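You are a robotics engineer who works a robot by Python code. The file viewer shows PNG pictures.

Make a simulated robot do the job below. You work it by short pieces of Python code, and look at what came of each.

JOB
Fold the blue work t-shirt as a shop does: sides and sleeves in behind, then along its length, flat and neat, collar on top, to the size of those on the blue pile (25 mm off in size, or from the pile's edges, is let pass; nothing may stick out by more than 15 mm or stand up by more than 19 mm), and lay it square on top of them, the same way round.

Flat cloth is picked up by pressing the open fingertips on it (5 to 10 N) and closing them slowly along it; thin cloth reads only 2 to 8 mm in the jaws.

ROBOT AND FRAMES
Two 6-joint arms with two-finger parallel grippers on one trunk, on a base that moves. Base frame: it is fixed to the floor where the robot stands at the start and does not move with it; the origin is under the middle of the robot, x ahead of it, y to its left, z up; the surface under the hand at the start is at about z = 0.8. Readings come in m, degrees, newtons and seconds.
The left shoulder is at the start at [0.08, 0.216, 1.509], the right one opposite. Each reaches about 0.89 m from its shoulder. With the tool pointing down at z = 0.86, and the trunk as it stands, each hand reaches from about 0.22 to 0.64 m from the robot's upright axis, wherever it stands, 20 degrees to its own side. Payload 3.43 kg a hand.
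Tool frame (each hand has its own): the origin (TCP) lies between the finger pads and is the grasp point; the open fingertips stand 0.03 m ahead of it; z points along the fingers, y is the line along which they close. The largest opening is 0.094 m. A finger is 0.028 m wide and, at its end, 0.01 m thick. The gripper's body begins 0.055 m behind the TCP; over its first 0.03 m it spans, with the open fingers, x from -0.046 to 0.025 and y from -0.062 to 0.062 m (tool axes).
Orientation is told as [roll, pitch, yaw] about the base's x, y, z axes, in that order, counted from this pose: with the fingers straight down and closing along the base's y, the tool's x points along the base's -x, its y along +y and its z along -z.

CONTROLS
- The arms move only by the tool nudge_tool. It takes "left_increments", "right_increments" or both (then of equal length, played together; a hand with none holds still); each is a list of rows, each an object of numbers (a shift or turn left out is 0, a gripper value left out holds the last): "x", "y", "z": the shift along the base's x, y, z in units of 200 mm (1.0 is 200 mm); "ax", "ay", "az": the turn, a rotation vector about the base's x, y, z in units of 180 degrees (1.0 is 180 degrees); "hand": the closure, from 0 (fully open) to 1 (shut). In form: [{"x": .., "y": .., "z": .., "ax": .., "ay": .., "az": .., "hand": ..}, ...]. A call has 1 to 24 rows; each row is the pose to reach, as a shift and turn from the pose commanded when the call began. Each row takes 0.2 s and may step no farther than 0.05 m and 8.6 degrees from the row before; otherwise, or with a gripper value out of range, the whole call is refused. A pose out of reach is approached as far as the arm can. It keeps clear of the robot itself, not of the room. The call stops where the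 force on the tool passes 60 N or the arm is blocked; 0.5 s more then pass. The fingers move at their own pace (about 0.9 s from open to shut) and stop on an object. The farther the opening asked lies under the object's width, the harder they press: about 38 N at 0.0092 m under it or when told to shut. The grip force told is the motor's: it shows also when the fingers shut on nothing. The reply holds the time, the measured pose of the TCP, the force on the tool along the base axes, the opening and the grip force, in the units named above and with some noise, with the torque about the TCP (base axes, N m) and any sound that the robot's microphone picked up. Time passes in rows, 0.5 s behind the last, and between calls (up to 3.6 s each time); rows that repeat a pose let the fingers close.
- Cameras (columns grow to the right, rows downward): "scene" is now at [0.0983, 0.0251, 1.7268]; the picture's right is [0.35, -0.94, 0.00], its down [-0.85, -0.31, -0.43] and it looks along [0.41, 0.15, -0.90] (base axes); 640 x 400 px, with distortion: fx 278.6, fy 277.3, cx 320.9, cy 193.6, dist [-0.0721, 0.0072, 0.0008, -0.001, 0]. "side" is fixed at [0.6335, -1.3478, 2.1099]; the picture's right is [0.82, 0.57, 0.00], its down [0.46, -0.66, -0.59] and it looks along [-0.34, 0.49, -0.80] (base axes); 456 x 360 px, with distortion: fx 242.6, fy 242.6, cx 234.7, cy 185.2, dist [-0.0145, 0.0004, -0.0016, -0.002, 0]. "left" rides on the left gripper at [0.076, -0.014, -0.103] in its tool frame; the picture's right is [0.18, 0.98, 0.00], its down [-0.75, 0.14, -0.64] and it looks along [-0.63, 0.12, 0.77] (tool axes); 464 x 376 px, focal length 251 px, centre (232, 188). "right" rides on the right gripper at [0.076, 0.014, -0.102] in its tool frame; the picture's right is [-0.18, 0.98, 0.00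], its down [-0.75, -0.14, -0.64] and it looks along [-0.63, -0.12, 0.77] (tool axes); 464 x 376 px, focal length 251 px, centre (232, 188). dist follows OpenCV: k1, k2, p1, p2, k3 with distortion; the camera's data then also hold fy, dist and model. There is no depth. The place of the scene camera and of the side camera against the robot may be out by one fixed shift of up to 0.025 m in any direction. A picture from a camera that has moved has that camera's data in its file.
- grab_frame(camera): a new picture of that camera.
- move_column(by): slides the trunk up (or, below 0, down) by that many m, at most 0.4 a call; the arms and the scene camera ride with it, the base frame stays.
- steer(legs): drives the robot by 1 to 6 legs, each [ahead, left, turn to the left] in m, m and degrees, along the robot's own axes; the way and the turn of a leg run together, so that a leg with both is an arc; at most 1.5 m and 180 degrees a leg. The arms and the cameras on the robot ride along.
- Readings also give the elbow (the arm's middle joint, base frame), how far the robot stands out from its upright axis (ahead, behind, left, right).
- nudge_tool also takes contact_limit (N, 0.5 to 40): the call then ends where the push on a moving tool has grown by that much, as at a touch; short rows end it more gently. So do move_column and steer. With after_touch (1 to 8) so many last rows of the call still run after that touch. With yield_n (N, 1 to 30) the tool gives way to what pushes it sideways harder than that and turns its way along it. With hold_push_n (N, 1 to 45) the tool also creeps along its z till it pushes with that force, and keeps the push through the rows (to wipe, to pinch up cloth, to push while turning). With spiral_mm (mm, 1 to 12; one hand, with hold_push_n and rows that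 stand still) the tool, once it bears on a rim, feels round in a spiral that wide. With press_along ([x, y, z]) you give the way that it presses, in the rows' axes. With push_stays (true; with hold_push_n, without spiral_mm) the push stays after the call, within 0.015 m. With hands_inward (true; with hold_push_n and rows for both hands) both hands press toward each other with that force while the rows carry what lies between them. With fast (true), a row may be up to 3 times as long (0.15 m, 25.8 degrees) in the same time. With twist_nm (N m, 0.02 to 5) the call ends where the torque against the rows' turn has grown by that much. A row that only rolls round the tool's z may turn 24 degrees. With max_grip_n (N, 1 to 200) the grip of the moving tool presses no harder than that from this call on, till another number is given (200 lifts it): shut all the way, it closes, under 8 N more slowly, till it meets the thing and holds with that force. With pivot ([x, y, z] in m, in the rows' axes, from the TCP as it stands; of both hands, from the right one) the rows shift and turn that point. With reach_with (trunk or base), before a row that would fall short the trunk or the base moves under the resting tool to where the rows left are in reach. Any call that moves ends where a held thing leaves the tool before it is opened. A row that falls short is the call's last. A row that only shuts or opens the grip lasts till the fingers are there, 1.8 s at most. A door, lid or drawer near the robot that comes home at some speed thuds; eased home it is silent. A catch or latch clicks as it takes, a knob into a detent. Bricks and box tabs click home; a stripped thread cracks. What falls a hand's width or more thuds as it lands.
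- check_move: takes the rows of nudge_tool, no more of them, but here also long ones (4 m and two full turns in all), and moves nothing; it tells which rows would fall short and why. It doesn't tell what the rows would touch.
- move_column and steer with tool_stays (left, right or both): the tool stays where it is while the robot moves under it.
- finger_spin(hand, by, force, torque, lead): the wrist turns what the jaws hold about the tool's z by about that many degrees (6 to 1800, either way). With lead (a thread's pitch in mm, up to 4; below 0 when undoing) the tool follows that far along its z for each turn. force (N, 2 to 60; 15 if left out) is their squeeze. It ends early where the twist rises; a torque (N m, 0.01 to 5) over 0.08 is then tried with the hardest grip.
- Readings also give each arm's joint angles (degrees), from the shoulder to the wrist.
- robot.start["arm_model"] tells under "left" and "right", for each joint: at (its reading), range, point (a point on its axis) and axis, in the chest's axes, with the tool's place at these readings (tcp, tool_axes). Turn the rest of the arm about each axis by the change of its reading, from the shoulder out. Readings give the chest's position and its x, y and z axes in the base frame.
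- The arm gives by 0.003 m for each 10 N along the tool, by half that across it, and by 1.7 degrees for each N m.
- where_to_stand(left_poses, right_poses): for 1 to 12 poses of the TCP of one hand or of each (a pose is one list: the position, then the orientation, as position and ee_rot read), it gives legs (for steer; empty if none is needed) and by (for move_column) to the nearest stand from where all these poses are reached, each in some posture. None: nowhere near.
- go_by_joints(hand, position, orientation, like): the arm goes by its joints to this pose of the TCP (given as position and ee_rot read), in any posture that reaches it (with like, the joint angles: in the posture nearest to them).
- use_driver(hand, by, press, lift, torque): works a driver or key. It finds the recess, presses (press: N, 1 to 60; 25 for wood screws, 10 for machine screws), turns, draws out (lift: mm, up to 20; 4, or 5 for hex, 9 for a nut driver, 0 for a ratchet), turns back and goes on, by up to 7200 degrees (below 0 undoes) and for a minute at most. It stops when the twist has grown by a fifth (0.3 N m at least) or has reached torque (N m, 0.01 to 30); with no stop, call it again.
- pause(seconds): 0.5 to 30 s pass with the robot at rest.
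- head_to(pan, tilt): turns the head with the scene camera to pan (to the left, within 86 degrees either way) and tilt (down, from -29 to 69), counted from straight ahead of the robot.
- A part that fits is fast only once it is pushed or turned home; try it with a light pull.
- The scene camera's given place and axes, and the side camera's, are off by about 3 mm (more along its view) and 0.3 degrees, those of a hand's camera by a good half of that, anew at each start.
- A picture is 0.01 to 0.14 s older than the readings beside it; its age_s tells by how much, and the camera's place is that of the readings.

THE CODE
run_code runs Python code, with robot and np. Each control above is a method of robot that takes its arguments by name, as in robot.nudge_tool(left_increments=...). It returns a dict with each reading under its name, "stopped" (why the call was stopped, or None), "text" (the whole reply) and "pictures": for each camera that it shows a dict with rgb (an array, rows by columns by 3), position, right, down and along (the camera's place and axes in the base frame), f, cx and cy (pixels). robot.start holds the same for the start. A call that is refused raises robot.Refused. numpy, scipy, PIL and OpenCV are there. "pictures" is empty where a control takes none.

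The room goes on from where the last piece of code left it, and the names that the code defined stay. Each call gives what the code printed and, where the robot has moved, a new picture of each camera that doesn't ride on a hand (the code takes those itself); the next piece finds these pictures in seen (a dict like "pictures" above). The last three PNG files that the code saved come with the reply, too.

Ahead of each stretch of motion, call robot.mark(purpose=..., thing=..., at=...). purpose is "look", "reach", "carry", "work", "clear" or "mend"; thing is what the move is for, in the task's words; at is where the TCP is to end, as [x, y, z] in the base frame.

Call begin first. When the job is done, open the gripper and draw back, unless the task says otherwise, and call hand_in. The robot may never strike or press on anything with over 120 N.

Request:
begin()

```text
The code runs in /workdir/runs/start0.
t: 0.0
left_position: [0.4324, 0.2893, 1.0119]
left_ee_rot: [0.1, 0.0, -0.1]
left_ft_force: [0.0, 0.0, 0.0]
left_wrist_torque: [0.0, 0.0, 0.0]
left_grip_width: 0.094
left_grip_force: 0.0
left_joint angles: [11.8, 1.7, 0.0, 107.6, -0.1, -109.2, -11.9]
left_elbow: [0.127, 0.225, 1.147]
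right_position: [0.4717, -0.1317, 1.0501]
right_ee_rot: [-0.1, -0.1, 0.1]
right_ft_force: [0.0, 0.0, 0.0]
right_wrist_torque: [0.0, 0.0, 0.0]
right_grip_width: 0.094
right_grip_force: 0.1
right_joint angles: [-12.1, 9.4, 0.0, 105.1, -0.1, -114.5, 12.0]
right_elbow: [0.174, -0.195, 1.157]
trunk travel left (down, up): [-0.84, 0.0]
robot x, y, heading: [0.002, -0.001, -0.1]
stands out: [0.52, 0.33, 0.35, 0.3]
chest position: [0.0003, -0.0, 1.5084]
chest axes: [[1.0, 0.0, -0.0002], [0.0, 1.0, 0.0], [0.0002, 0.0, 1.0]]
head pan, tilt: [20.2, 64.3]
at 0 s; pictures: scene, side
```

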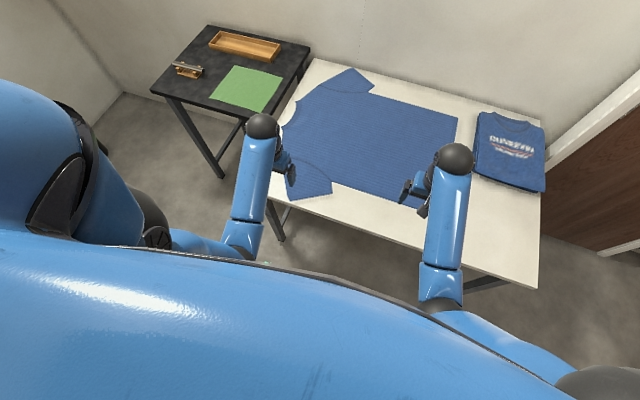

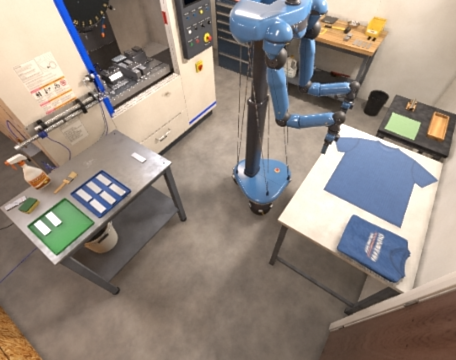

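```python
import cv2, json
from PIL import Image
print(robot.start.keys())
print(robot.start['arm_model'])
def info(p): return {k:v for k,v in p.items() if k!='rgb'}
P={}
for c in ['scene','side','left','right']:
    r=robot.grab_frame(camera=c)
    P[c]=r['pictures'][c]
    print(c,info(P[c]))
def save(p,name,s=2,crop=None):
    im=p['rgb'] if isinstance(p,dict) else p
    if crop: im=im[crop[1]:crop[3],crop[0]:crop[2]]
    Image.fromarray(im).resize((im.shape[1]*s,im.shape[0]*s),Image.LANCZOS).save(name)
save(P['scene'],'s.png',4,(250,40,570,300))
save(P['left'],'l.png');save(P['right'],'r.png')
```

```text
dict_keys(['stopped', 'text', 't', 'left_position', 'left_ee_rot', 'left_ft_force', 'left_wrist_torque', 'left_grip_width', 'left_grip_force', 'left_joint angles', 'left_elbow', 'right_position', 'right_ee_rot', 'right_ft_force', 'right_wrist_torque', 'right_grip_width', 'right_grip_force', 'right_joint angles', 'right_elbow', 'trunk travel left (down, up)', 'robot x, y, heading', 'stands out', 'chest position', 'chest axes', 'head pan, tilt', 'pictures', 'arm_model'])
{'left': {'at': [11.78, 1.69, 0.0, 107.56, -0.07, -109.21, -11.9], 'range': [[-107.0, 107.0], [-66.0, 124.0], [0.0, 0.0], [2.0, 147.0], [-164.0, 164.0], [-115.0, 115.0], [-172.0, 172.0]], 'point': [[0.0797, 0.2156, 0.1021], [0.0797, 0.2156, 0.0002], [0.0829, 0.2162, -0.1085], [0.1265, 0.2253, -0.3609], [0.2324, 0.2474, -0.3624], [0.4319, 0.289, -0.2911], [0.432, 0.2891, -0.3611]], 'axis': [[-0.0002, 0.0, 1.0], [0.2041, -0.9789, 0.0], [0.0, 0.0, 0.0], [0.2041, -0.9789, 0.0], [-0.9241, -0.1927, -0.3299], [0.2045, -0.9789, -0.0011], [-0.0006, -0.0012, 1.0]], 'slides': [False, False, False, False, False, False, False], 'tcp': [0.432, 0.2893, -0.4961], 'tool_axes': [[-1.0, 0.0018, -0.0006], [0.0018, 1.0,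 0.0012], [0.0006, 0.0012, -1.0]]}, 'right': {'at': [-12.13, 9.44, 0.0, 105.1, -0.08, -114.47, 11.99], 'range': [[-107.0, 107.0], [-66.0, 124.0], [0.0, 0.0], [2.0, 147.0], [-164.0, 164.0], [-115.0, 115.0], [-172.0, 172.0]], 'point': [[0.0797, -0.2157, 0.1021], [0.0797, -0.2157, 0.0002], [0.0972, -0.2119, -0.107], [0.1736, -0.1955, -0.3512], [0.279, -0.1728, -0.3427], [0.471, -0.1316, -0.253], [0.4711, -0.1316, -0.323]], 'axis': [[0.0002, 0.0, -1.0], [0.2102, -0.9777, 0.0], [0.0, 0.0, 0.0], [0.2102, -0.9777, 0.0], [0.8893, 0.1912, 0.4154], [0.2096, -0.9778, 0.0013], [0.0016, -0.001, -1.0]], 'slides': [False, False, False, False, False, False, False], 'tcp': [0.4713, -0.1318, -0.458], 'tool_axes': [[-1.0, -0.0019, -0.0016], [-0.0019, 1.0, -0.001], [0.0016, -0.001, -1.0]]}}
scene {'position': array([0.0983, 0.0251, 1.7268]), 'right': array([ 0.3455, -0.9384,  0.    ]), 'down': array([-0.8454, -0.3113, -0.434 ]), 'along': array([ 0.4073,  0.15  , -0.9009]), 'f': 278.6, 'cx': 320.9, 'cy': 193.6, 'fy': 277.3, 'dist': array([-0.0721,  0.0072,  0.0008, -0.001 ,  0.    ]), 'model': 'radial', 'age_s': 0.046}
side {'position': array([ 0.6335, -1.3478,  2.1099]), 'right': array([0.8191, 0.5736, 0.    ]), 'down': array([ 0.4617, -0.6593, -0.5935]), 'along': array([-0.3404,  0.4861, -0.8049]), 'f': 242.6, 'cx': 234.7, 'cy': 185.2, 'fy': 242.6, 'dist': array([-0.0145,  0.0004, -0.0016, -0.002 ,  0.    ]), 'model': 'radial', 'age_s': 0.048}
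left {'position': array([0.3569, 0.275 , 1.1146]), 'right': array([-1.840e-01,  9.829e-01,  6.000e-04]), 'down': array([0.7532, 0.1406, 0.6427]), 'along': array([ 0.6315,  0.1187, -0.7662]), 'f': 250.9, 'cx': 232.0, 'cy': 188.0, 'age_s': 0.042}
right {'position': array([ 0.3945, -0.1165,  1.1526]), 'right': array([ 0.1808,  0.9835, -0.001 ]), 'down': array([ 0.7529, -0.1378,  0.6436]), 'along': array([ 0.6329, -0.1171, -0.7653]), 'f': 250.9, 'cx': 232.0, 'cy': 188.0, 'age_s': 0.018}
at 0 s; pictures: s.png, l.png, r.png
```

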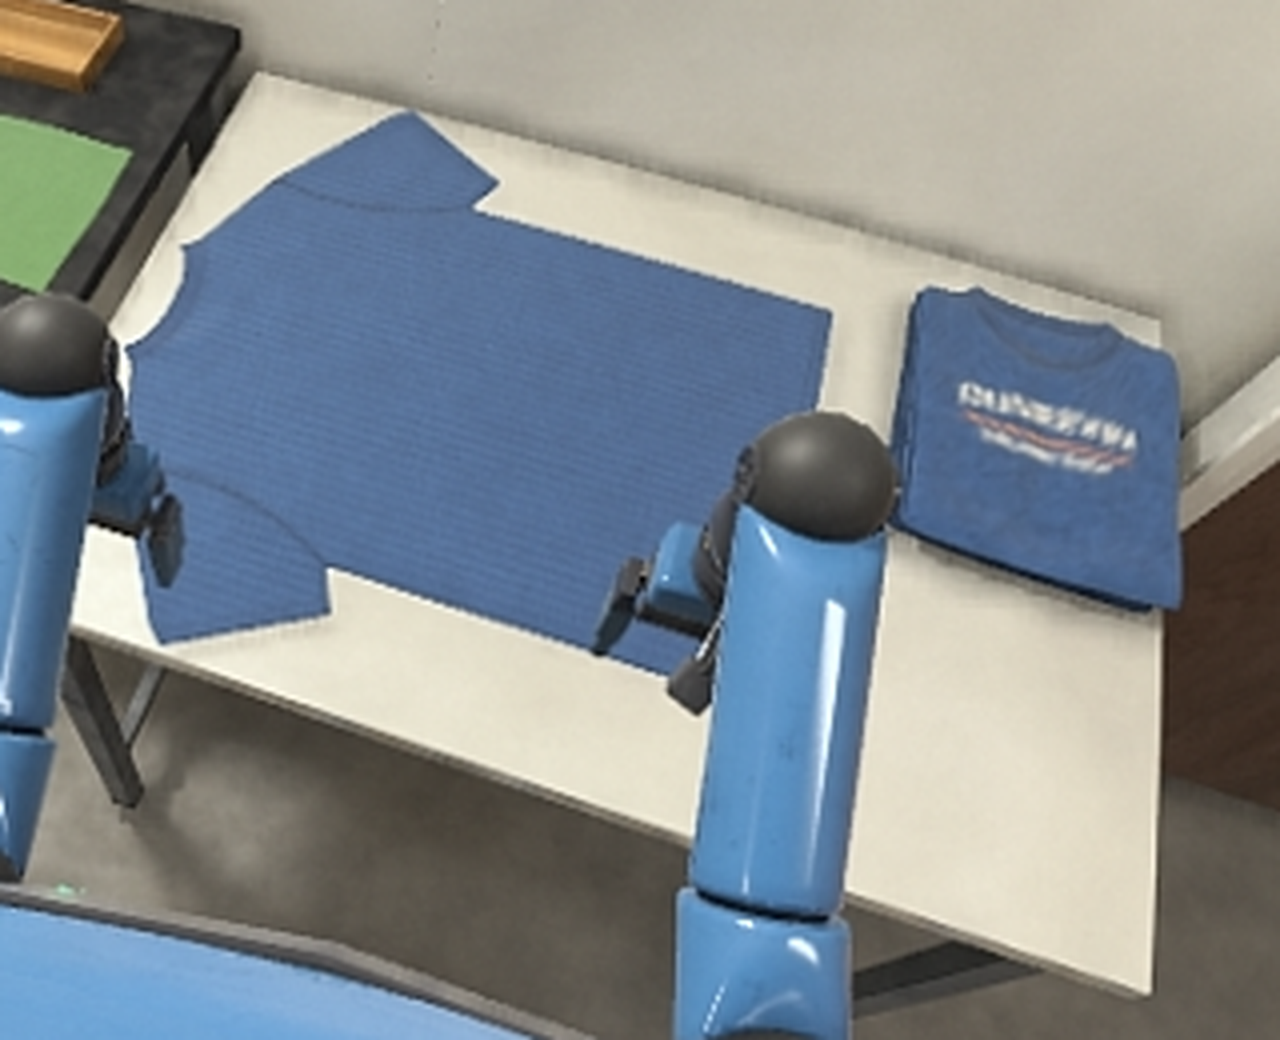

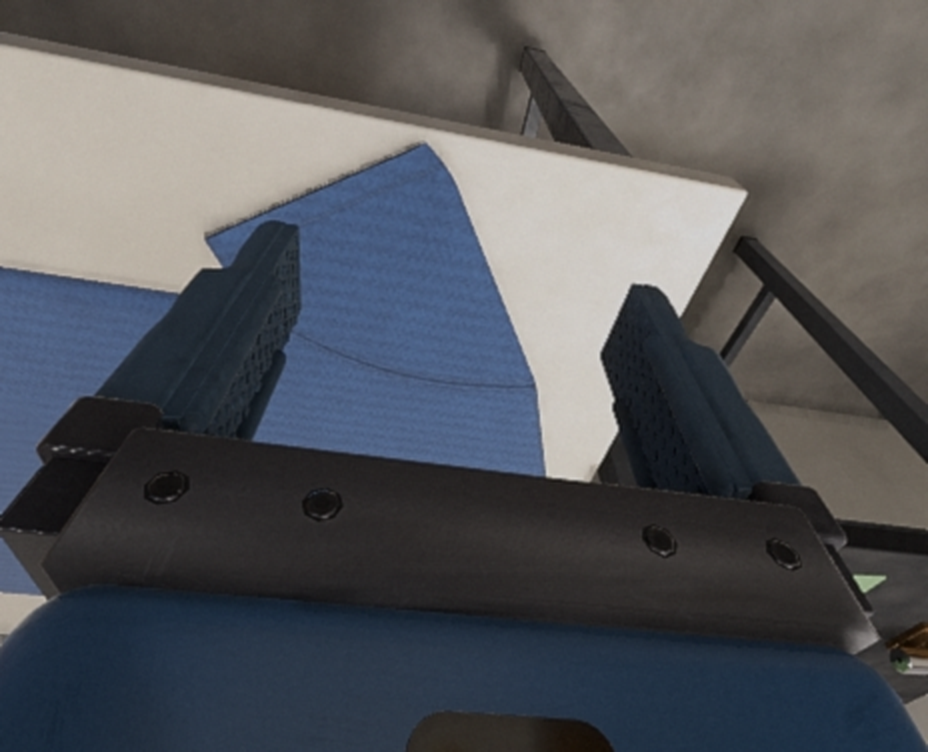

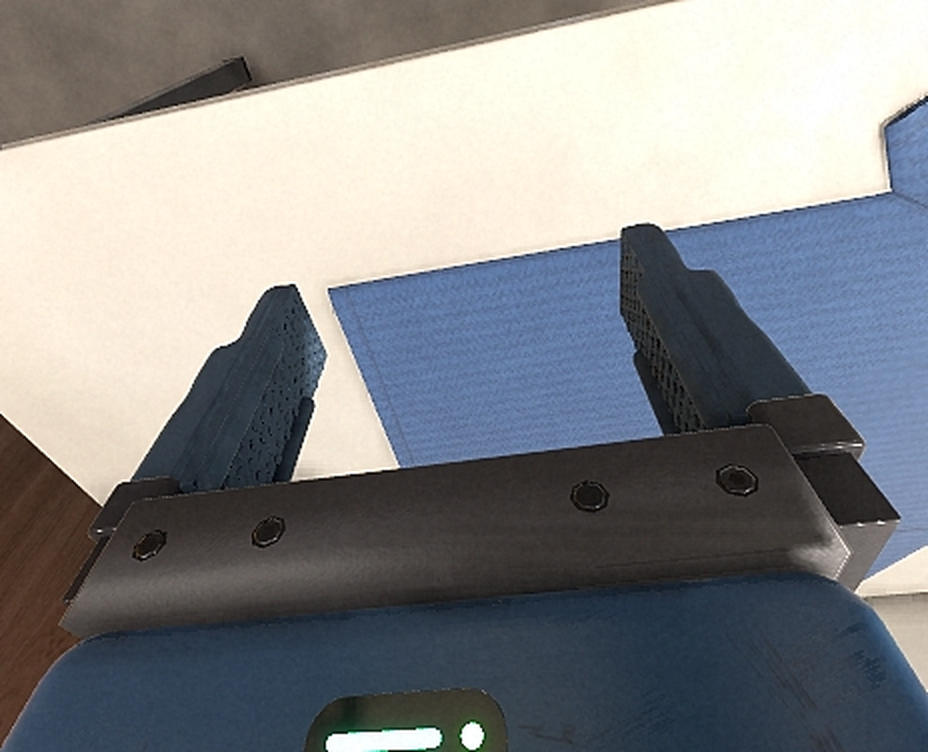

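```python
def proj(p,X):
    X=np.asarray(X,float); d=X-p['position']
    x=d@p['right'];y=d@p['down'];z=d@p['along']
    x=x/z;y=y/z
    if 'dist' in p:
        k1,k2,p1,p2,k3=p['dist'];r2=x*x+y*y
        f=1+k1*r2+k2*r2**2+k3*r2**3
        x,y=x*f+2*p1*x*y+p2*(r2+2*x*x),y*f+p1*(r2+2*y*y)+2*p2*x*y
    return np.stack([p['cx']+p['f']*x,p['cy']+p.get('fy',p['f'])*y],-1)
def ray(p,uv):
    K=np.array([[p['f'],0,p['cx']],[0,p.get('fy',p['f']),p['cy']],[0,0,1.]])
    n=cv2.undistortPoints(np.array([[uv]],float),K,np.array(p.get('dist',np.zeros(5)),float))[0,0]
    d=n[0]*p['right']+n[1]*p['down']+p['along']
    return d/np.linalg.norm(d)
def bp(p,uv,z):
    d=ray(p,uv); return p['position']+d*(z-p['position'][2])/d[2]
def tri(obs):
    A=np.zeros((3,3));b=np.zeros(3)
    for p,uv in obs:
        d=ray(p,uv);M=np.eye(3)-np.outer(d,d);A+=M;b+=M@p['position']
    X=np.linalg.solve(A,b)
    return X,[np.round(proj(p,X)-uv,1) for p,uv in obs]
def ortho(p,z,xr=(0.2,1.15),yr=(-0.75,0.65),res=0.001,name=None,grid=0.1,pts=None):
    xs=np.arange(xr[1],xr[0],-res);ys=np.arange(yr[1],yr[0],-res)
    Y,X=np.meshgrid(ys,xs)
    W=np.stack([X,Y,np.full_like(X,z)],-1)
    uv=proj(p,W).astype(np.float32)
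    bad=((W-p['position'])@p['along'])<0.01
    uv[bad]=-10
    im=cv2.remap(p['rgb'],uv[...,0],uv[...,1],cv2.INTER_CUBIC)
    im=im.copy()
    if grid:
        ov=im.copy()
        for x in np.arange(np.ceil(xr[0]/grid)*grid,xr[1],grid):
            r=int(round((xr[1]-x)/res));cv2.line(ov,(0,r),(im.shape[1],r),(255,255,0),1)
        for y in np.arange(np.ceil(yr[0]/grid)*grid,yr[1],grid):
            c=int(round((yr[1]-y)/res));cv2.line(ov,(c,0),(c,im.shape[0]),(255,255,0),1)
        im=cv2.addWeighted(im,0.7,ov,0.3,0)
        for x in np.arange(np.ceil(xr[0]/grid)*grid,xr[1],grid):
            r=int(round((xr[1]-x)/res));cv2.putText(im,'%.2f'%x,(2,r-2),0,0.45,(255,0,0),1)
        for y in np.arange(np.ceil(yr[0]/grid)*grid,yr[1],grid):
            c=int(round((yr[1]-y)/res));cv2.putText(im,'%.2f'%y,(c+2,12),0,0.45,(255,0,0),1)
    if pts is not None:
        for q in pts: cv2.circle(im,(int((yr[1]-q[1])/res),int((xr[1]-q[0])/res)),3,(255,0,0),-1)
    if name: Image.fromarray(im).save(name)
    return im
ortho(P['scene'],0.8,name='a.png');ortho(P['side'],0.8,name='b.png')
save(P['side'],'c.png',5,(265,105,456,310))
```

```text
at 0 s; pictures: a.png, b.png, c.png
```

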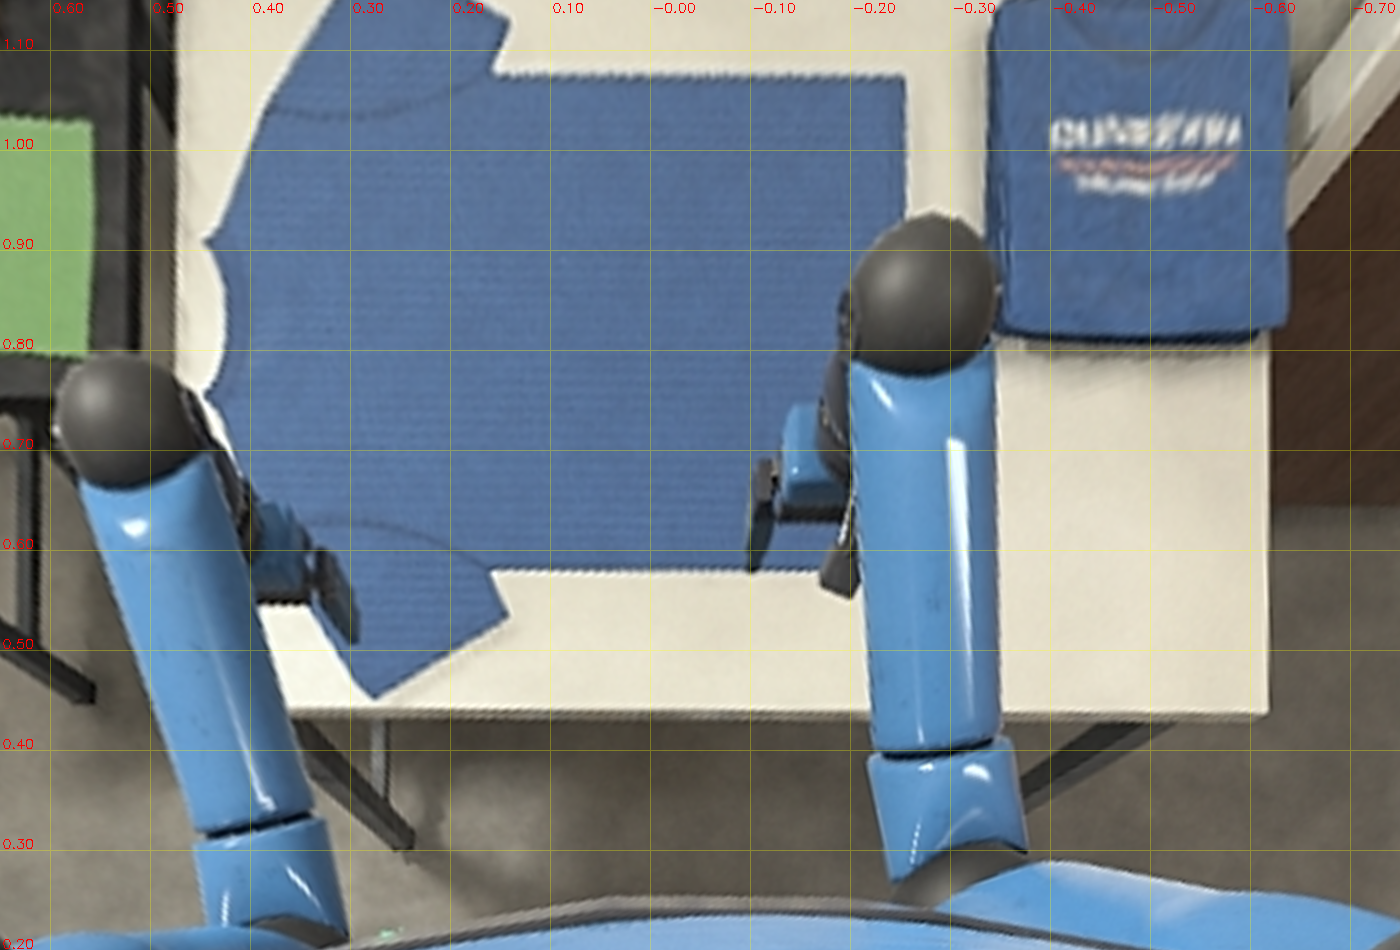

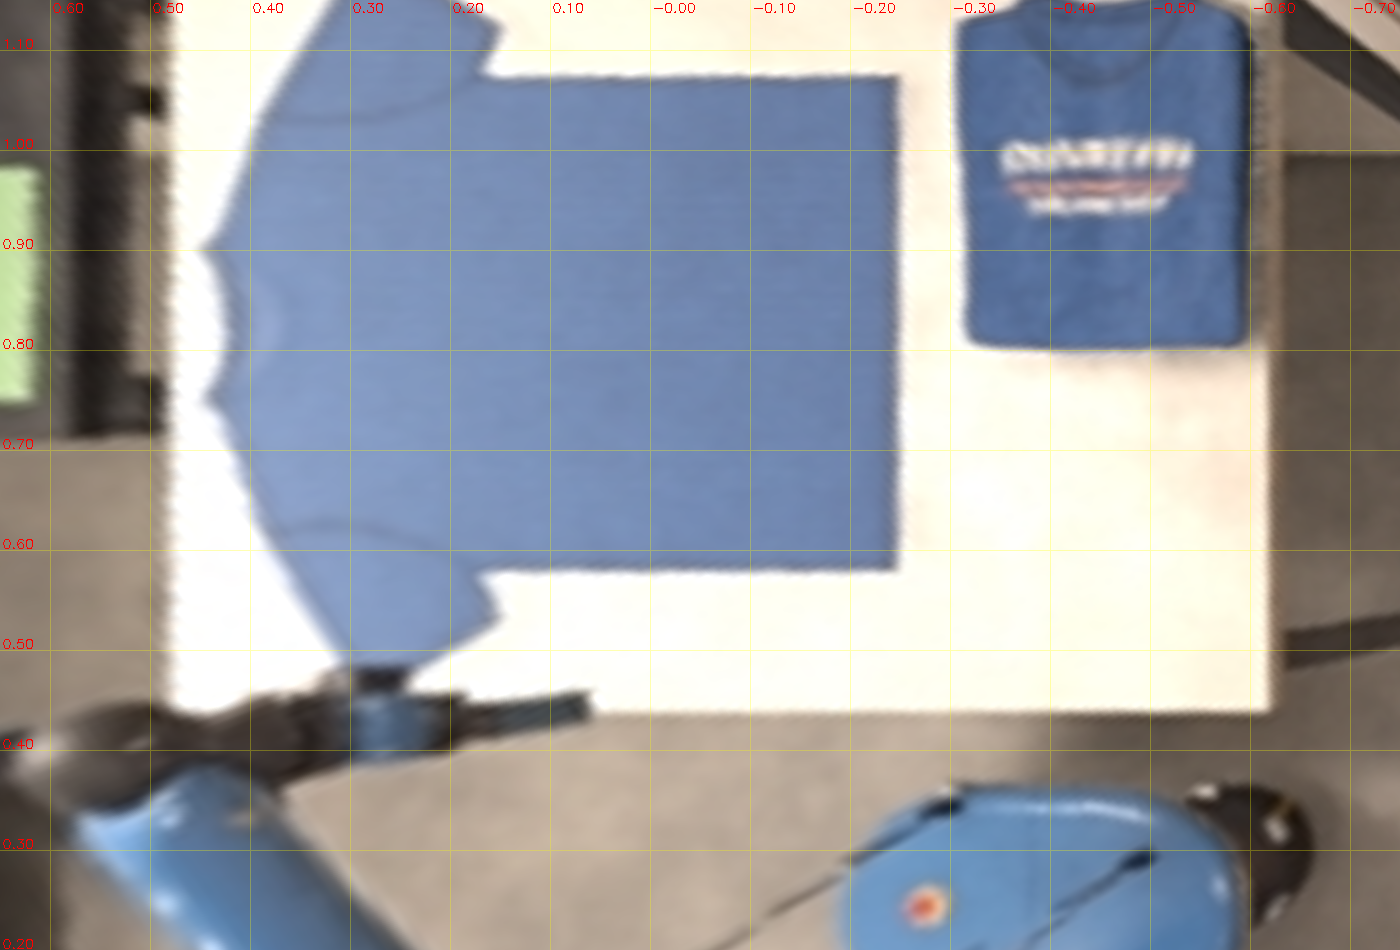

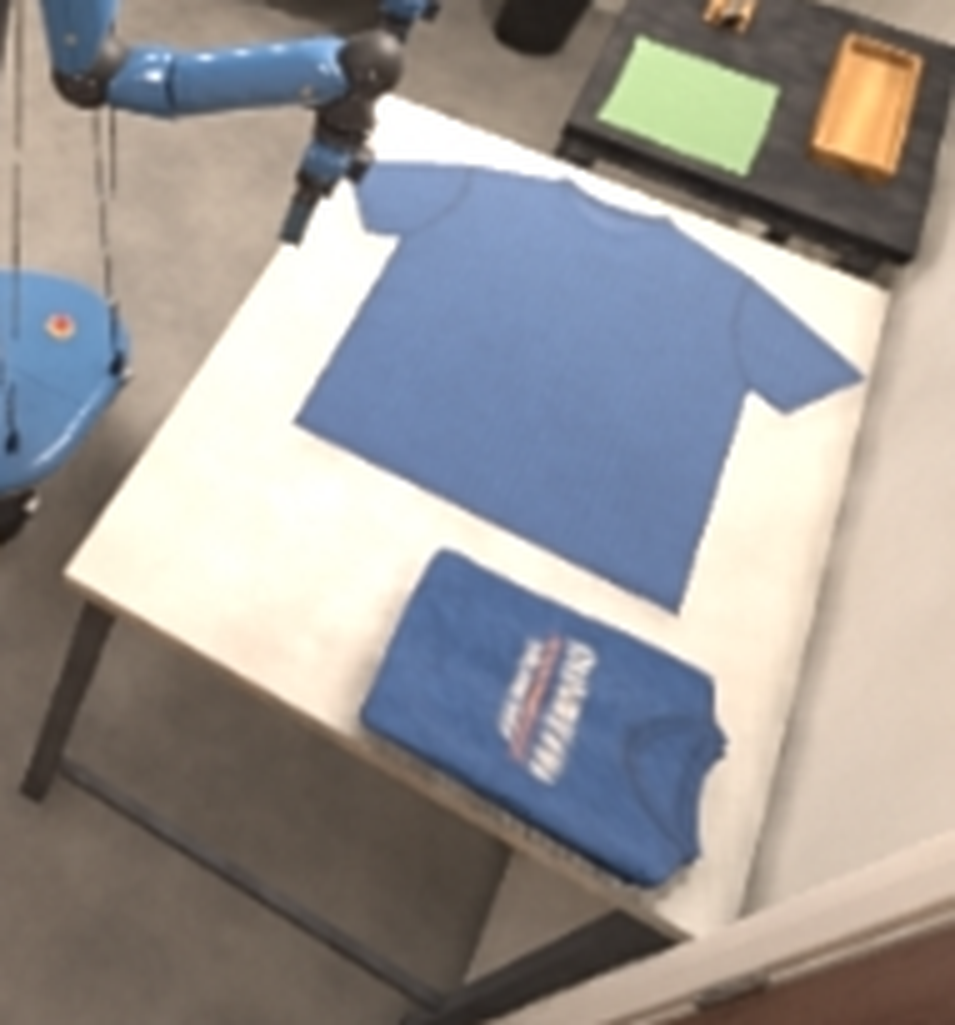

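```python
a=ortho(P['scene'],0.8,xr=(0.35,1.3),yr=(-0.7,0.6),name='a.png');
l=ortho(P['left'],0.8,xr=(0.35,0.8),yr=(-0.4,0.6))
r=ortho(P['right'],0.8,xr=(0.35,0.8),yr=(-0.4,0.6))
Image.fromarray(np.vstack([l,r])).save('b.png')
ims=[]
for z in (0.83,0.845):
    ims.append(np.hstack([ortho(P[c],z,xr=(0.72,1.22),yr=(-0.68,-0.22),res=0.0008,grid=0.05) for c in ('scene','side')]))
Image.fromarray(np.vstack(ims)).save('c.png')
```

```text
at 0 s; pictures: a.png, b.png, c.png
```

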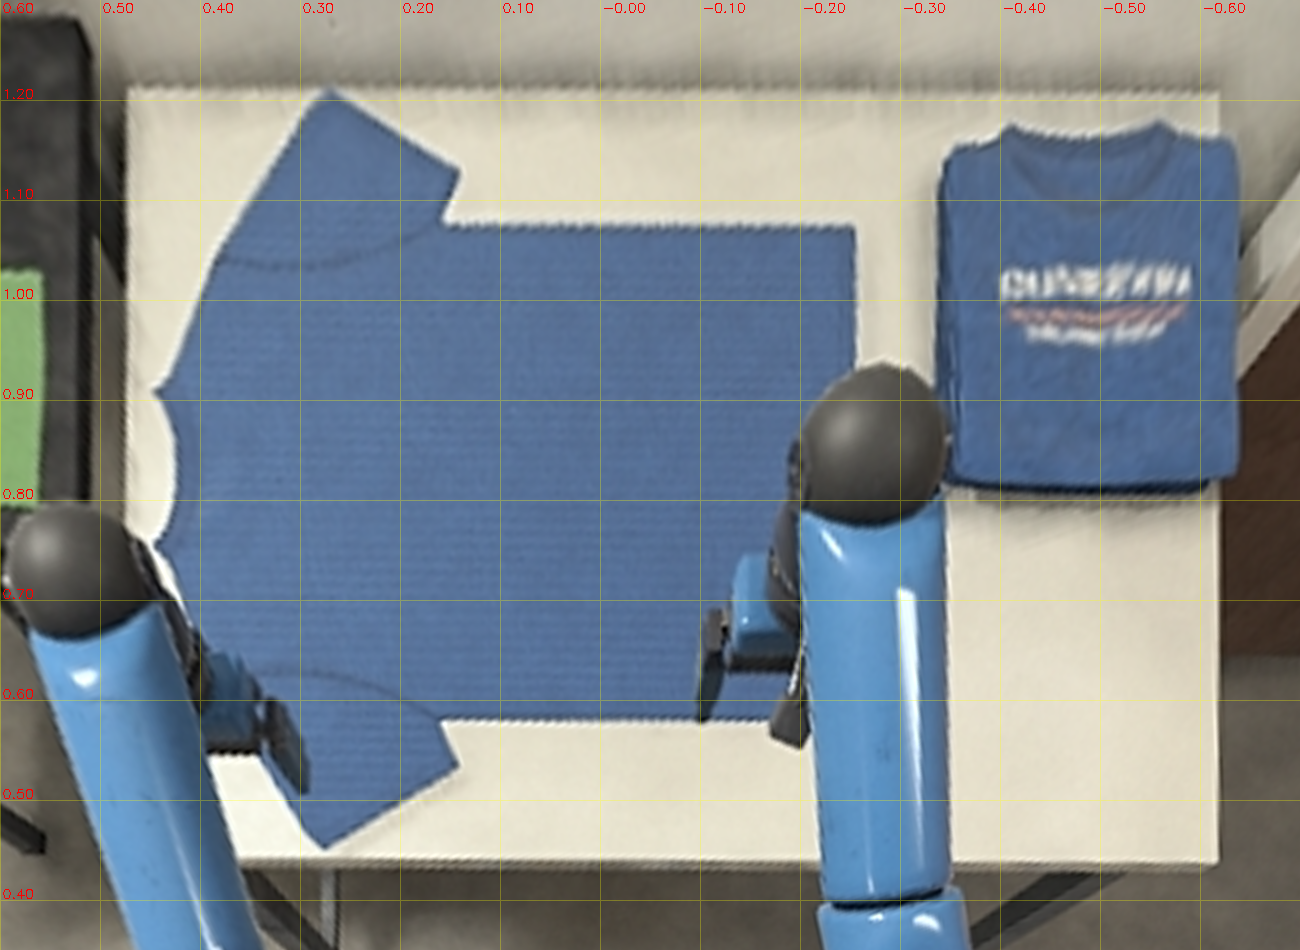

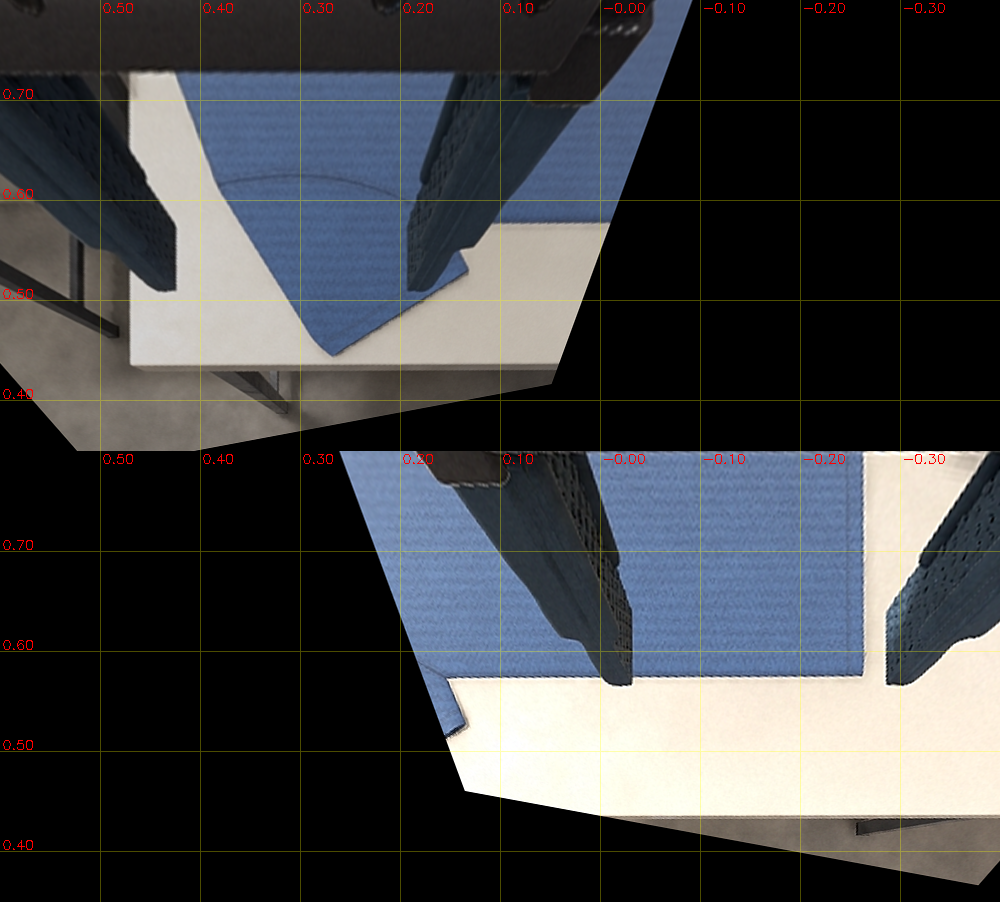

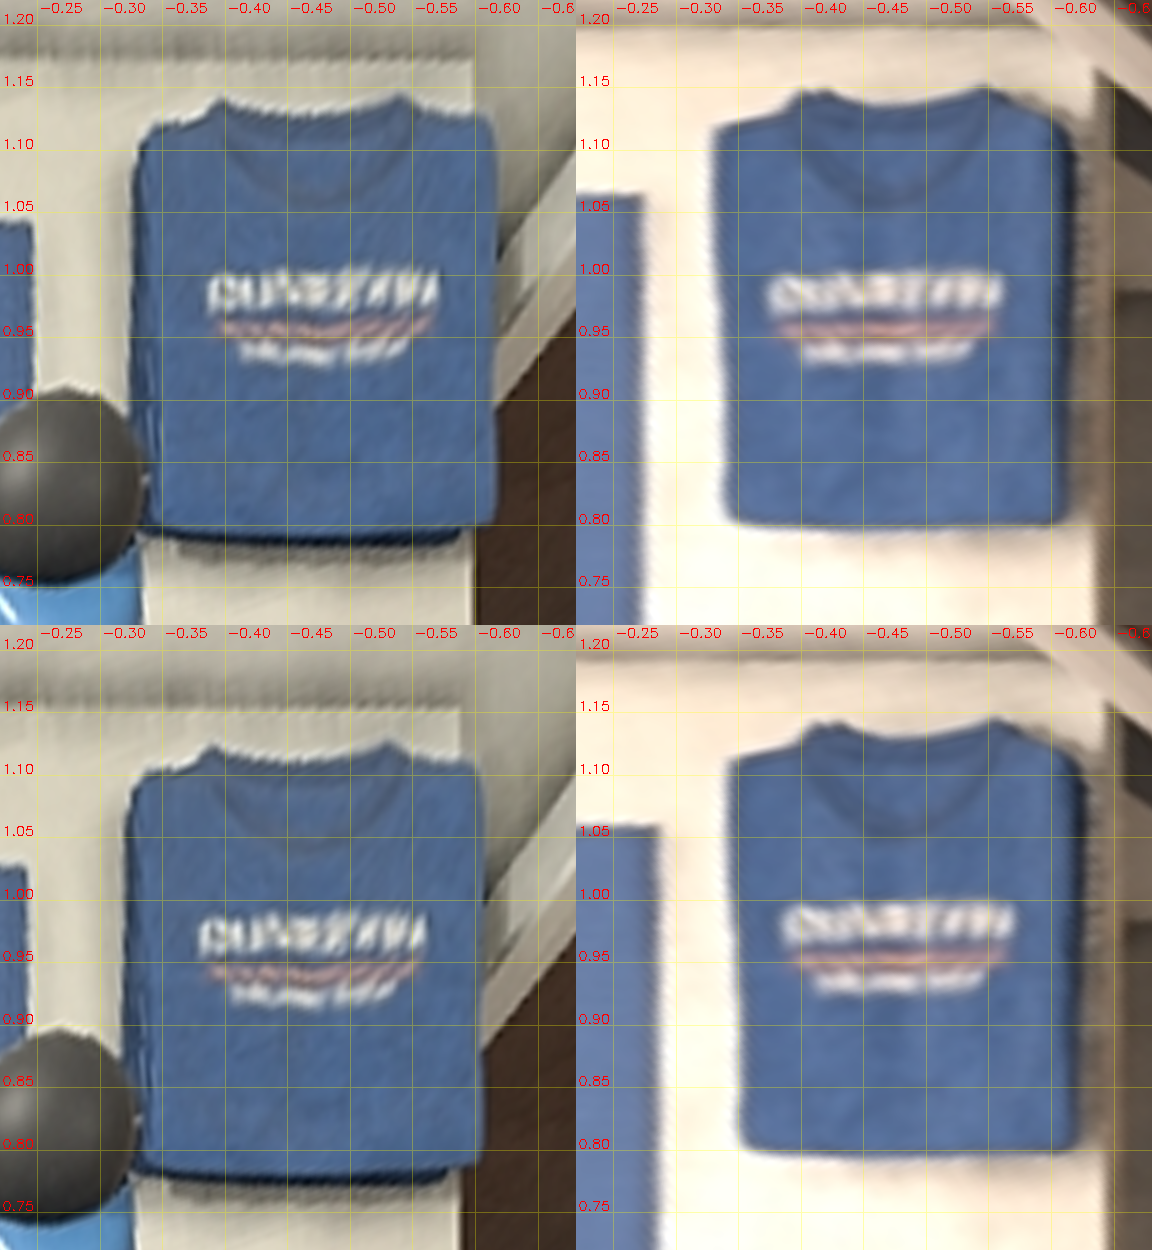

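```python
save(P['side'],'c.png',4,(200,0,456,330))
ortho(P['side'],0.0,xr=(-0.6,1.4),yr=(-1.5,1.0),res=0.002,name='b.png')
for L,R in [([[0.93,0.24,0.83,0,0,0]],[[0.8,-0.24,0.83,0,0,0]]),
            ([[1.0,0.24,0.83,0,0,0]],[[0.9,-0.24,0.83,0,0,0]]),
            ([[1.16,0.24,0.83,0,0,0]],[[1.05,-0.24,0.83,0,0,0]]),
            ([[1.16,0.24,0.83,0,-30,0]],[[1.05,-0.24,0.83,0,-30,0]]),
            ([[1.11,-0.365,0.87,0,0,0]],[[1.11,-0.59,0.87,0,0,0]]),
            ([[1.11,-0.365,0.87,0,-40,0]],[[1.11,-0.59,0.87,0,-40,0]]),
           ]:
    try:
        r=robot.where_to_stand(left_poses=L,right_poses=R); print(L,R,r['text'] if isinstance(r,dict) else r)
    except Exception as e: print(e)
```

```text
[[0.93, 0.24, 0.83, 0, 0, 0]] [[0.8, -0.24, 0.83, 0, 0, 0]] legs: [[0.3, 0.0, 0.0], [0.0, 0.0, -15.0]]
by: -0.2
[[1.0, 0.24, 0.83, 0, 0, 0]] [[0.9, -0.24, 0.83, 0, 0, 0]] legs: [[0.3, 0.0, 0.0], [0.0, 0.0, -15.0]]
by: -0.3
[[1.16, 0.24, 0.83, 0, 0, 0]] [[1.05, -0.24, 0.83, 0, 0, 0]] legs: None
by: None
[[1.16, 0.24, 0.83, 0, -30, 0]] [[1.05, -0.24, 0.83, 0, -30, 0]] legs: None
by: None
[[1.11, -0.365, 0.87, 0, 0, 0]] [[1.11, -0.59, 0.87, 0, 0, 0]] legs: None
by: None
[[1.11, -0.365, 0.87, 0, -40, 0]] [[1.11, -0.59, 0.87, 0, -40, 0]] legs: [[0.75, -0.975, 0.0], [0.0, 0.0, 30.0]]
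by: -0.4
at 0 s; pictures: scene, side, c.png, b.png
```

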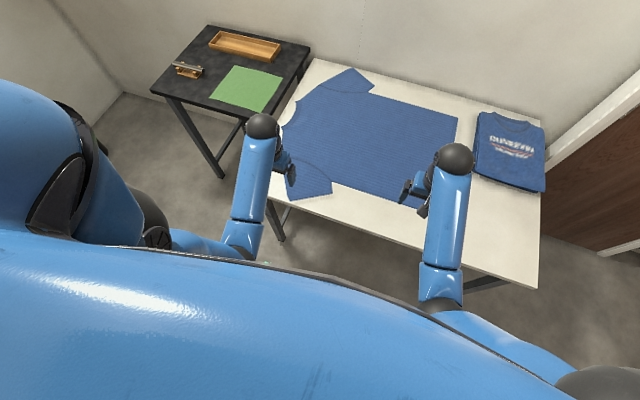

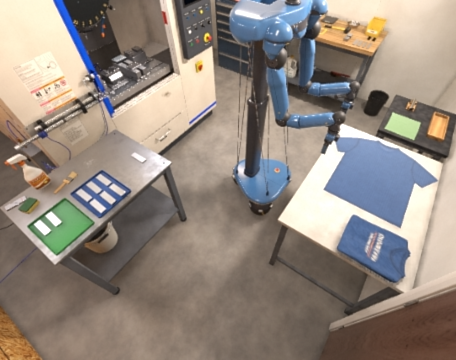

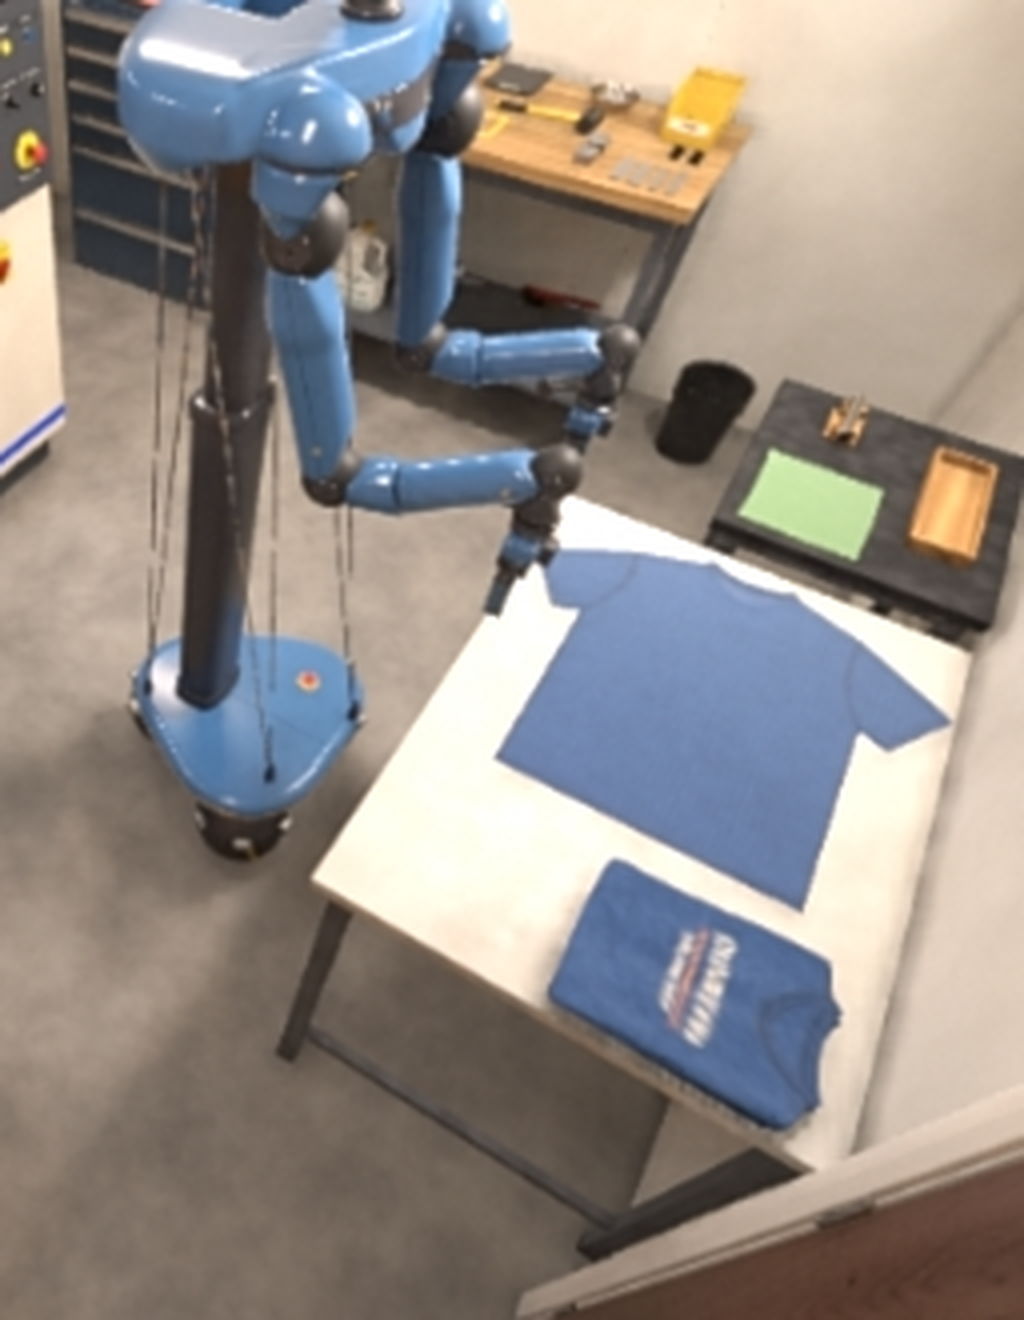

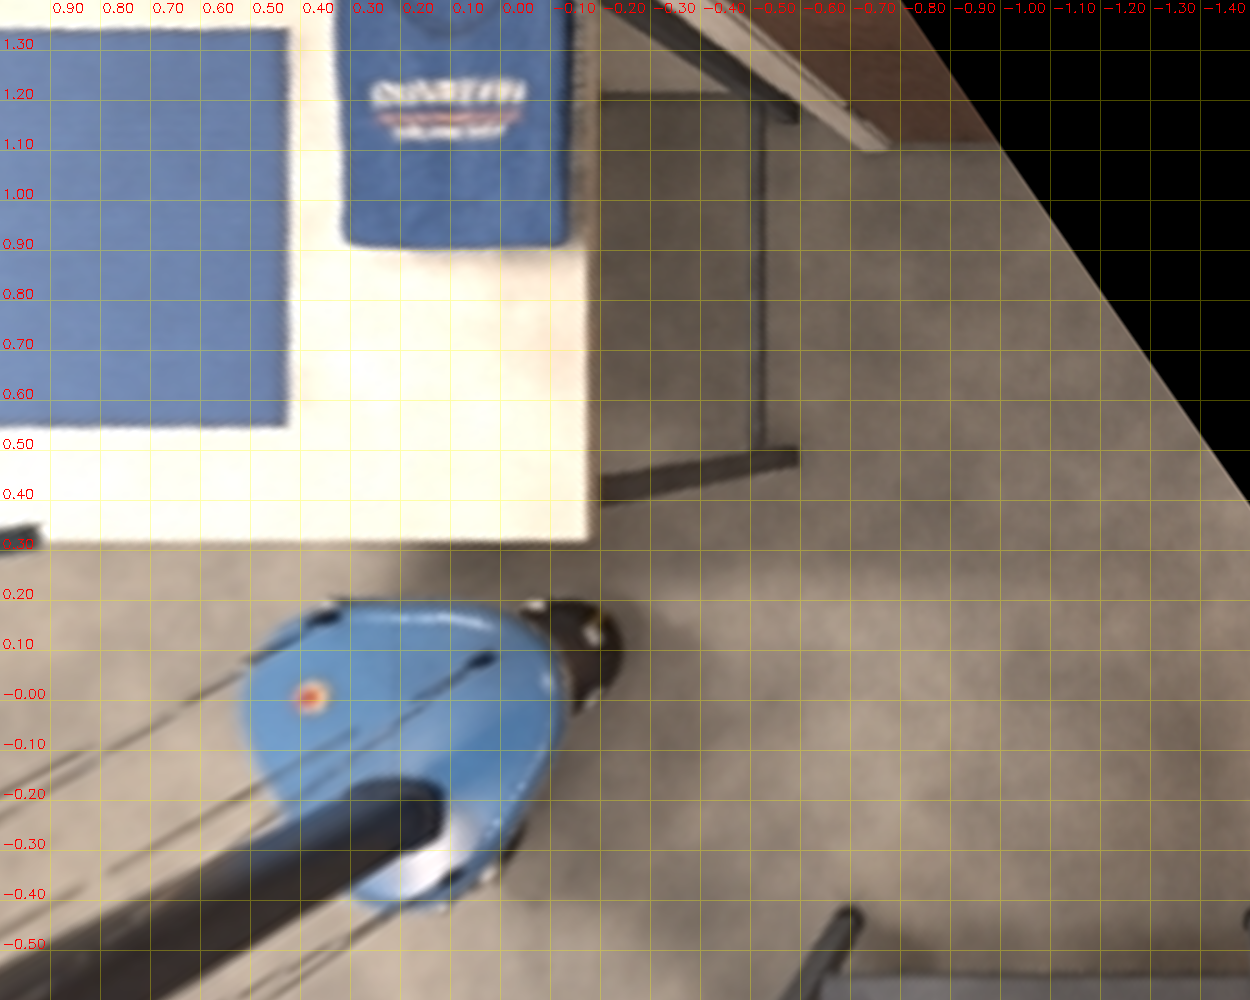

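```python
from scipy.spatial.transform import Rotation as Rot, Slerp
from scipy.optimize import least_squares
R0=np.diag([-1.,1,-1])
def Rm(rpy): return Rot.from_euler('xyz',rpy,degrees=True).as_matrix()@R0
def rpy(R): return Rot.from_matrix(R@R0.T).as_euler('xyz',degrees=True)
def rv(v): return Rot.from_rotvec(np.radians(v)).as_matrix()
AM=robot.start['arm_model']
def fk(h,q):
    m=AM[h];R=np.eye(3);t=np.zeros(3);pts=[]
    for i in range(7):
        p=np.array(m['point'][i]);a=np.array(m['axis'][i]);pts.append(R@p+t)
        if i==2: continue
        Ri=Rot.from_rotvec(a/np.linalg.norm(a)*np.radians(q[i]-m['at'][i])).as_matrix()
        t=R@(p-Ri@p)+t;R=R@Ri
    return R@np.array(m['tcp'])+t, R@np.array(m['tool_axes']).T, pts
IDX=[0,1,3,4,5,6]
def ik(h,pos,R,base,q0=None):
    # base=(x,y,heading,chest z)
    Rb=rv([0,0,base[2]]);o=np.array([base[0],base[1],base[3]])
    p=Rb.T@(np.array(pos)-o);Rt=Rb.T@R
    rg=np.array(AM[h]['range'])[IDX]
    q0=np.array(AM[h]['at'] if q0 is None else q0,float)
    def f(x):
        q=np.zeros(7);q[IDX]=x;a,b,_=fk(h,q)
        return np.r_[a-p,0.2*Rot.from_matrix(b@Rt.T).as_rotvec()]
    s=least_squares(f,np.clip(q0[IDX],rg[:,0]+.1,rg[:,1]-.1),bounds=(rg[:,0],rg[:,1]),x_scale=30,max_nfev=60)
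    q=np.zeros(7);q[IDX]=s.x
    pts=[Rb@a+o for a in fk(h,q)[2]]
    return q,np.linalg.norm(s.fun),pts
def tool(yaw,tilt=(0,0,0)): return rv(tilt)@Rm([0,0,yaw])
print(tool(0,(0,30,0))[:,2])
for bx,cz in [(0.1,1.36),(0.1,1.31),(0.14,1.36)]:
    print('base',bx,cz)
    for h,yaw,pts in [('left',-90,[(0.495,0.235,0.83,0),(0.305,0.235,0.85,0),(0.35,0.235,0.93,0),(0.495,0.235,0.985,0),(0.62,0.235,0.93,15),(0.67,0.235,0.84,30)]),
                  ('right',90,[(0.6,-0.24,0.83,0),(0.41,-0.24,0.85,0),(0.495,-0.24,0.9,0),(0.57,-0.24,0.84,40)])]:
        q=None
        for x,y,z,t in pts:
            q,e,pp=ik(h,(x,y,z),tool(yaw,(0,t,0)),(bx,0,0,cz),q);print(h,(x,y,z,t),q.round(),round(e,4),pp[3].round(2))
```

```text
[-0.5        0.        -0.8660254]
base 0.1 1.36
left (0.495, 0.235, 0.83, 0) [   4.   -6.    0.  110.   -0. -104.  -94.] 0.0 [0.18 0.22 1.  ]
left (0.305, 0.235, 0.85, 0) [  9. -38.   0. 135.  -0. -97. -99.] 0.0 [-0.01  0.19  1.05]
left (0.35, 0.235, 0.93, 0) [   6.  -28.    0.  144.   -0. -115.  -96.] 0.0067 [0.04 0.2  1.02]
left (0.495, 0.235, 0.985, 0) [   4.   -6.    0.  134.   -0. -115.  -94.] 0.0504 [0.18 0.22 1.  ]
left (0.62, 0.235, 0.93, 15) [   2.   21.    0.   89.   -1. -115.  -93.] 0.046 [0.34 0.22 1.03]
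left (0.67, 0.235, 0.84, 30) [  2.  54.   0.  12.  -1. -96. -92.] 0.0007 [0.49 0.23 1.18]
right (0.6, -0.24, 0.83, 0) [   3.   10.    0.   91.   -0. -101.  -93.] 0.0 [ 0.28 -0.22  1.01]
right (0.41, -0.24, 0.85, 0) [   6.  -19.    0.  125.   -0. -106.  -96.] 0.0 [ 0.1  -0.21  1.01]
right (0.495, -0.24, 0.9, 0) [   4.   -4.    0.  120.   -0. -115.  -94.] 0.0046 [ 0.19 -0.22  1.  ]
right (0.57, -0.24, 0.84, 40) [   3.   40.    0.   31.   -2. -115.  -93.] 0.0288 [ 0.44 -0.23  1.11]
base 0.1 1.31
left (0.495, 0.235, 0.83, 0) [   4.   -4.    0.  117.   -0. -113.  -94.] 0.0 [0.19 0.22 0.95]
left (0.305, 0.235, 0.85, 0) [   9.  -37.    0.  144.   -0. -107.  -99.] 0.0 [-0.01  0.19  1.  ]
left (0.35, 0.235, 0.93, 0) [   6.  -27.    0.  147.   -0. -115.  -96.] 0.0418 [0.05 0.2  0.97]
left (0.495, 0.235, 0.985, 0) [   4.   -7.    0.  140.   -0. -115.  -94.] 0.0768 [0.17 0.22 0.95]
left (0.62, 0.235, 0.93, 15) [   2.   19.    0.   97.   -1. -115.  -93.] 0.0763 [0.33 0.22 0.98]
left (0.67, 0.235, 0.84, 30) [   2.   45.    0.   40.   -1. -115.  -92.] 0.003 [0.46 0.22 1.08]
right (0.6, -0.24, 0.83, 0) [   3.   12.    0.   98.   -0. -110.  -93.] 0.0 [ 0.29 -0.22  0.96]
right (0.41, -0.24, 0.85, 0) [   6.  -17.    0.  132.   -0. -115.  -96.] 0.0007 [ 0.11 -0.21  0.95]
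right (0.495, -0.24, 0.9, 0) [   4.   -6.    0.  128.   -0. -115.  -94.] 0.0317 [ 0.18 -0.22  0.95]
right (0.57, -0.24, 0.84, 40) [   3.   57.    0.    2.   -2. -109.  -92.] 0.051 [ 0.5  -0.23  1.15]
base 0.14 1.36
left (0.495, 0.235, 0.83, 0) [   4.  -12.    0.  116.   -0. -103.  -94.] 0.0 [0.18 0.21 1.  ]
left (0.305, 0.235, 0.85, 0) [  13.  -45.    0.  138.   -0.  -92. -103.] 0.0 [-0.01  0.16  1.08]
left (0.35, 0.235, 0.93, 0) [   8.  -33.    0.  147.   -0. -114.  -98.] 0.006 [0.05 0.19 1.04]
left (0.495, 0.235, 0.985, 0) [   4.  -13.    0.  140.   -0. -115.  -94.] 0.0489 [0.17 0.21 1.  ]
left (0.62, 0.235, 0.93, 15) [   2.   12.    0.  100.   -1. -115.  -93.] 0.0561 [0.33 0.22 1.01]
left (0.67, 0.235, 0.84, 30) [   2.   36.    0.   49.   -1. -114.  -92.] 0.0 [0.46 0.22 1.09]
right (0.6, -0.24, 0.83, 0) [   4.    4.    0.   99.   -0. -103.  -94.] 0.0 [ 0.28 -0.22  1.  ]
right (0.41, -0.24, 0.85, 0) [   7.  -26.    0.  129.   -0. -103.  -97.] 0.0 [ 0.09 -0.2   1.02]
right (0.495, -0.24, 0.9, 0) [   5.  -10.    0.  126.   -0. -115.  -95.] 0.004 [ 0.19 -0.21  1.  ]
right (0.57, -0.24, 0.84, 40) [   3.   39.    0.   28.   -2. -115.  -93.] 0.0537 [ 0.48 -0.23  1.1 ]
at 0 s; pictures: none, as the robot has not moved
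```

```python
L=P['left'];R_=P['right'];S=P['scene'];SD=P['side']
print('sleeve tip',bp(L,(426/2-.25,144/2-.25),0.802),bp(S,(250+162/4-.4,40+645/4-.4),0.802))
print('cuff low',tri([(L,(205/2-.25,238/2-.25)),(R_,(884/2-.25,127/2-.25))]),bp(S,(250+331/4-.4,40+613/4-.4),0.802))
print('armpit',bp(R_,(890/2-.25,192/2-.25),0.802),bp(S,(250+328/4-.4,40+567/4-.4),0.802))
print('hem near',bp(R_,(329/2-.25,289/2-.25),0.802))
print('seam',bp(L,(535/2-.25,385/2-.25),0.802))
print('table corner',bp(L,(747/2-.25,193/2-.25),0.8))
a=ortho(L,0.802,xr=(0.42,0.66),yr=(0.1,0.42),res=0.0005,grid=0.02)
b=ortho(R_,0.802,xr=(0.46,0.70),yr=(-0.35,-0.03),res=0.0005,grid=0.02)
Image.fromarray(np.hstack([a,b])).save('a.png')
```

```text
sleeve tip [0.4440482  0.26857886 0.802     ] [0.4500474  0.27413828 0.802     ]
cuff low (array([0.52752683, 0.13334105, 0.80236083]), [array([-0.1, -0.7]), array([0.1, 0.7])]) [0.53390191 0.14049499 0.802     ]
armpit [0.57259461 0.15184604 0.802     ] [0.57861435 0.15903982 0.802     ]
hem near [ 0.57546156 -0.25983395  0.802     ]
seam [0.61286765 0.38227555 0.802     ]
table corner [0.43625984 0.47007758 0.8       ]
Traceback (most recent call last):
  File "code6", line 11, in <module>
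    Image.fromarray(np.hstack([a,b])).save('a.png')
                    ~~~~~~~~~^^^^^^^
ValueError: all the input array dimensions except for the concatenation axis must match exactly, but along dimension 0, the array at index 0 has size 481 and the array at index 1 has size 480
at 0 s; pictures: none, as the robot has not moved
```

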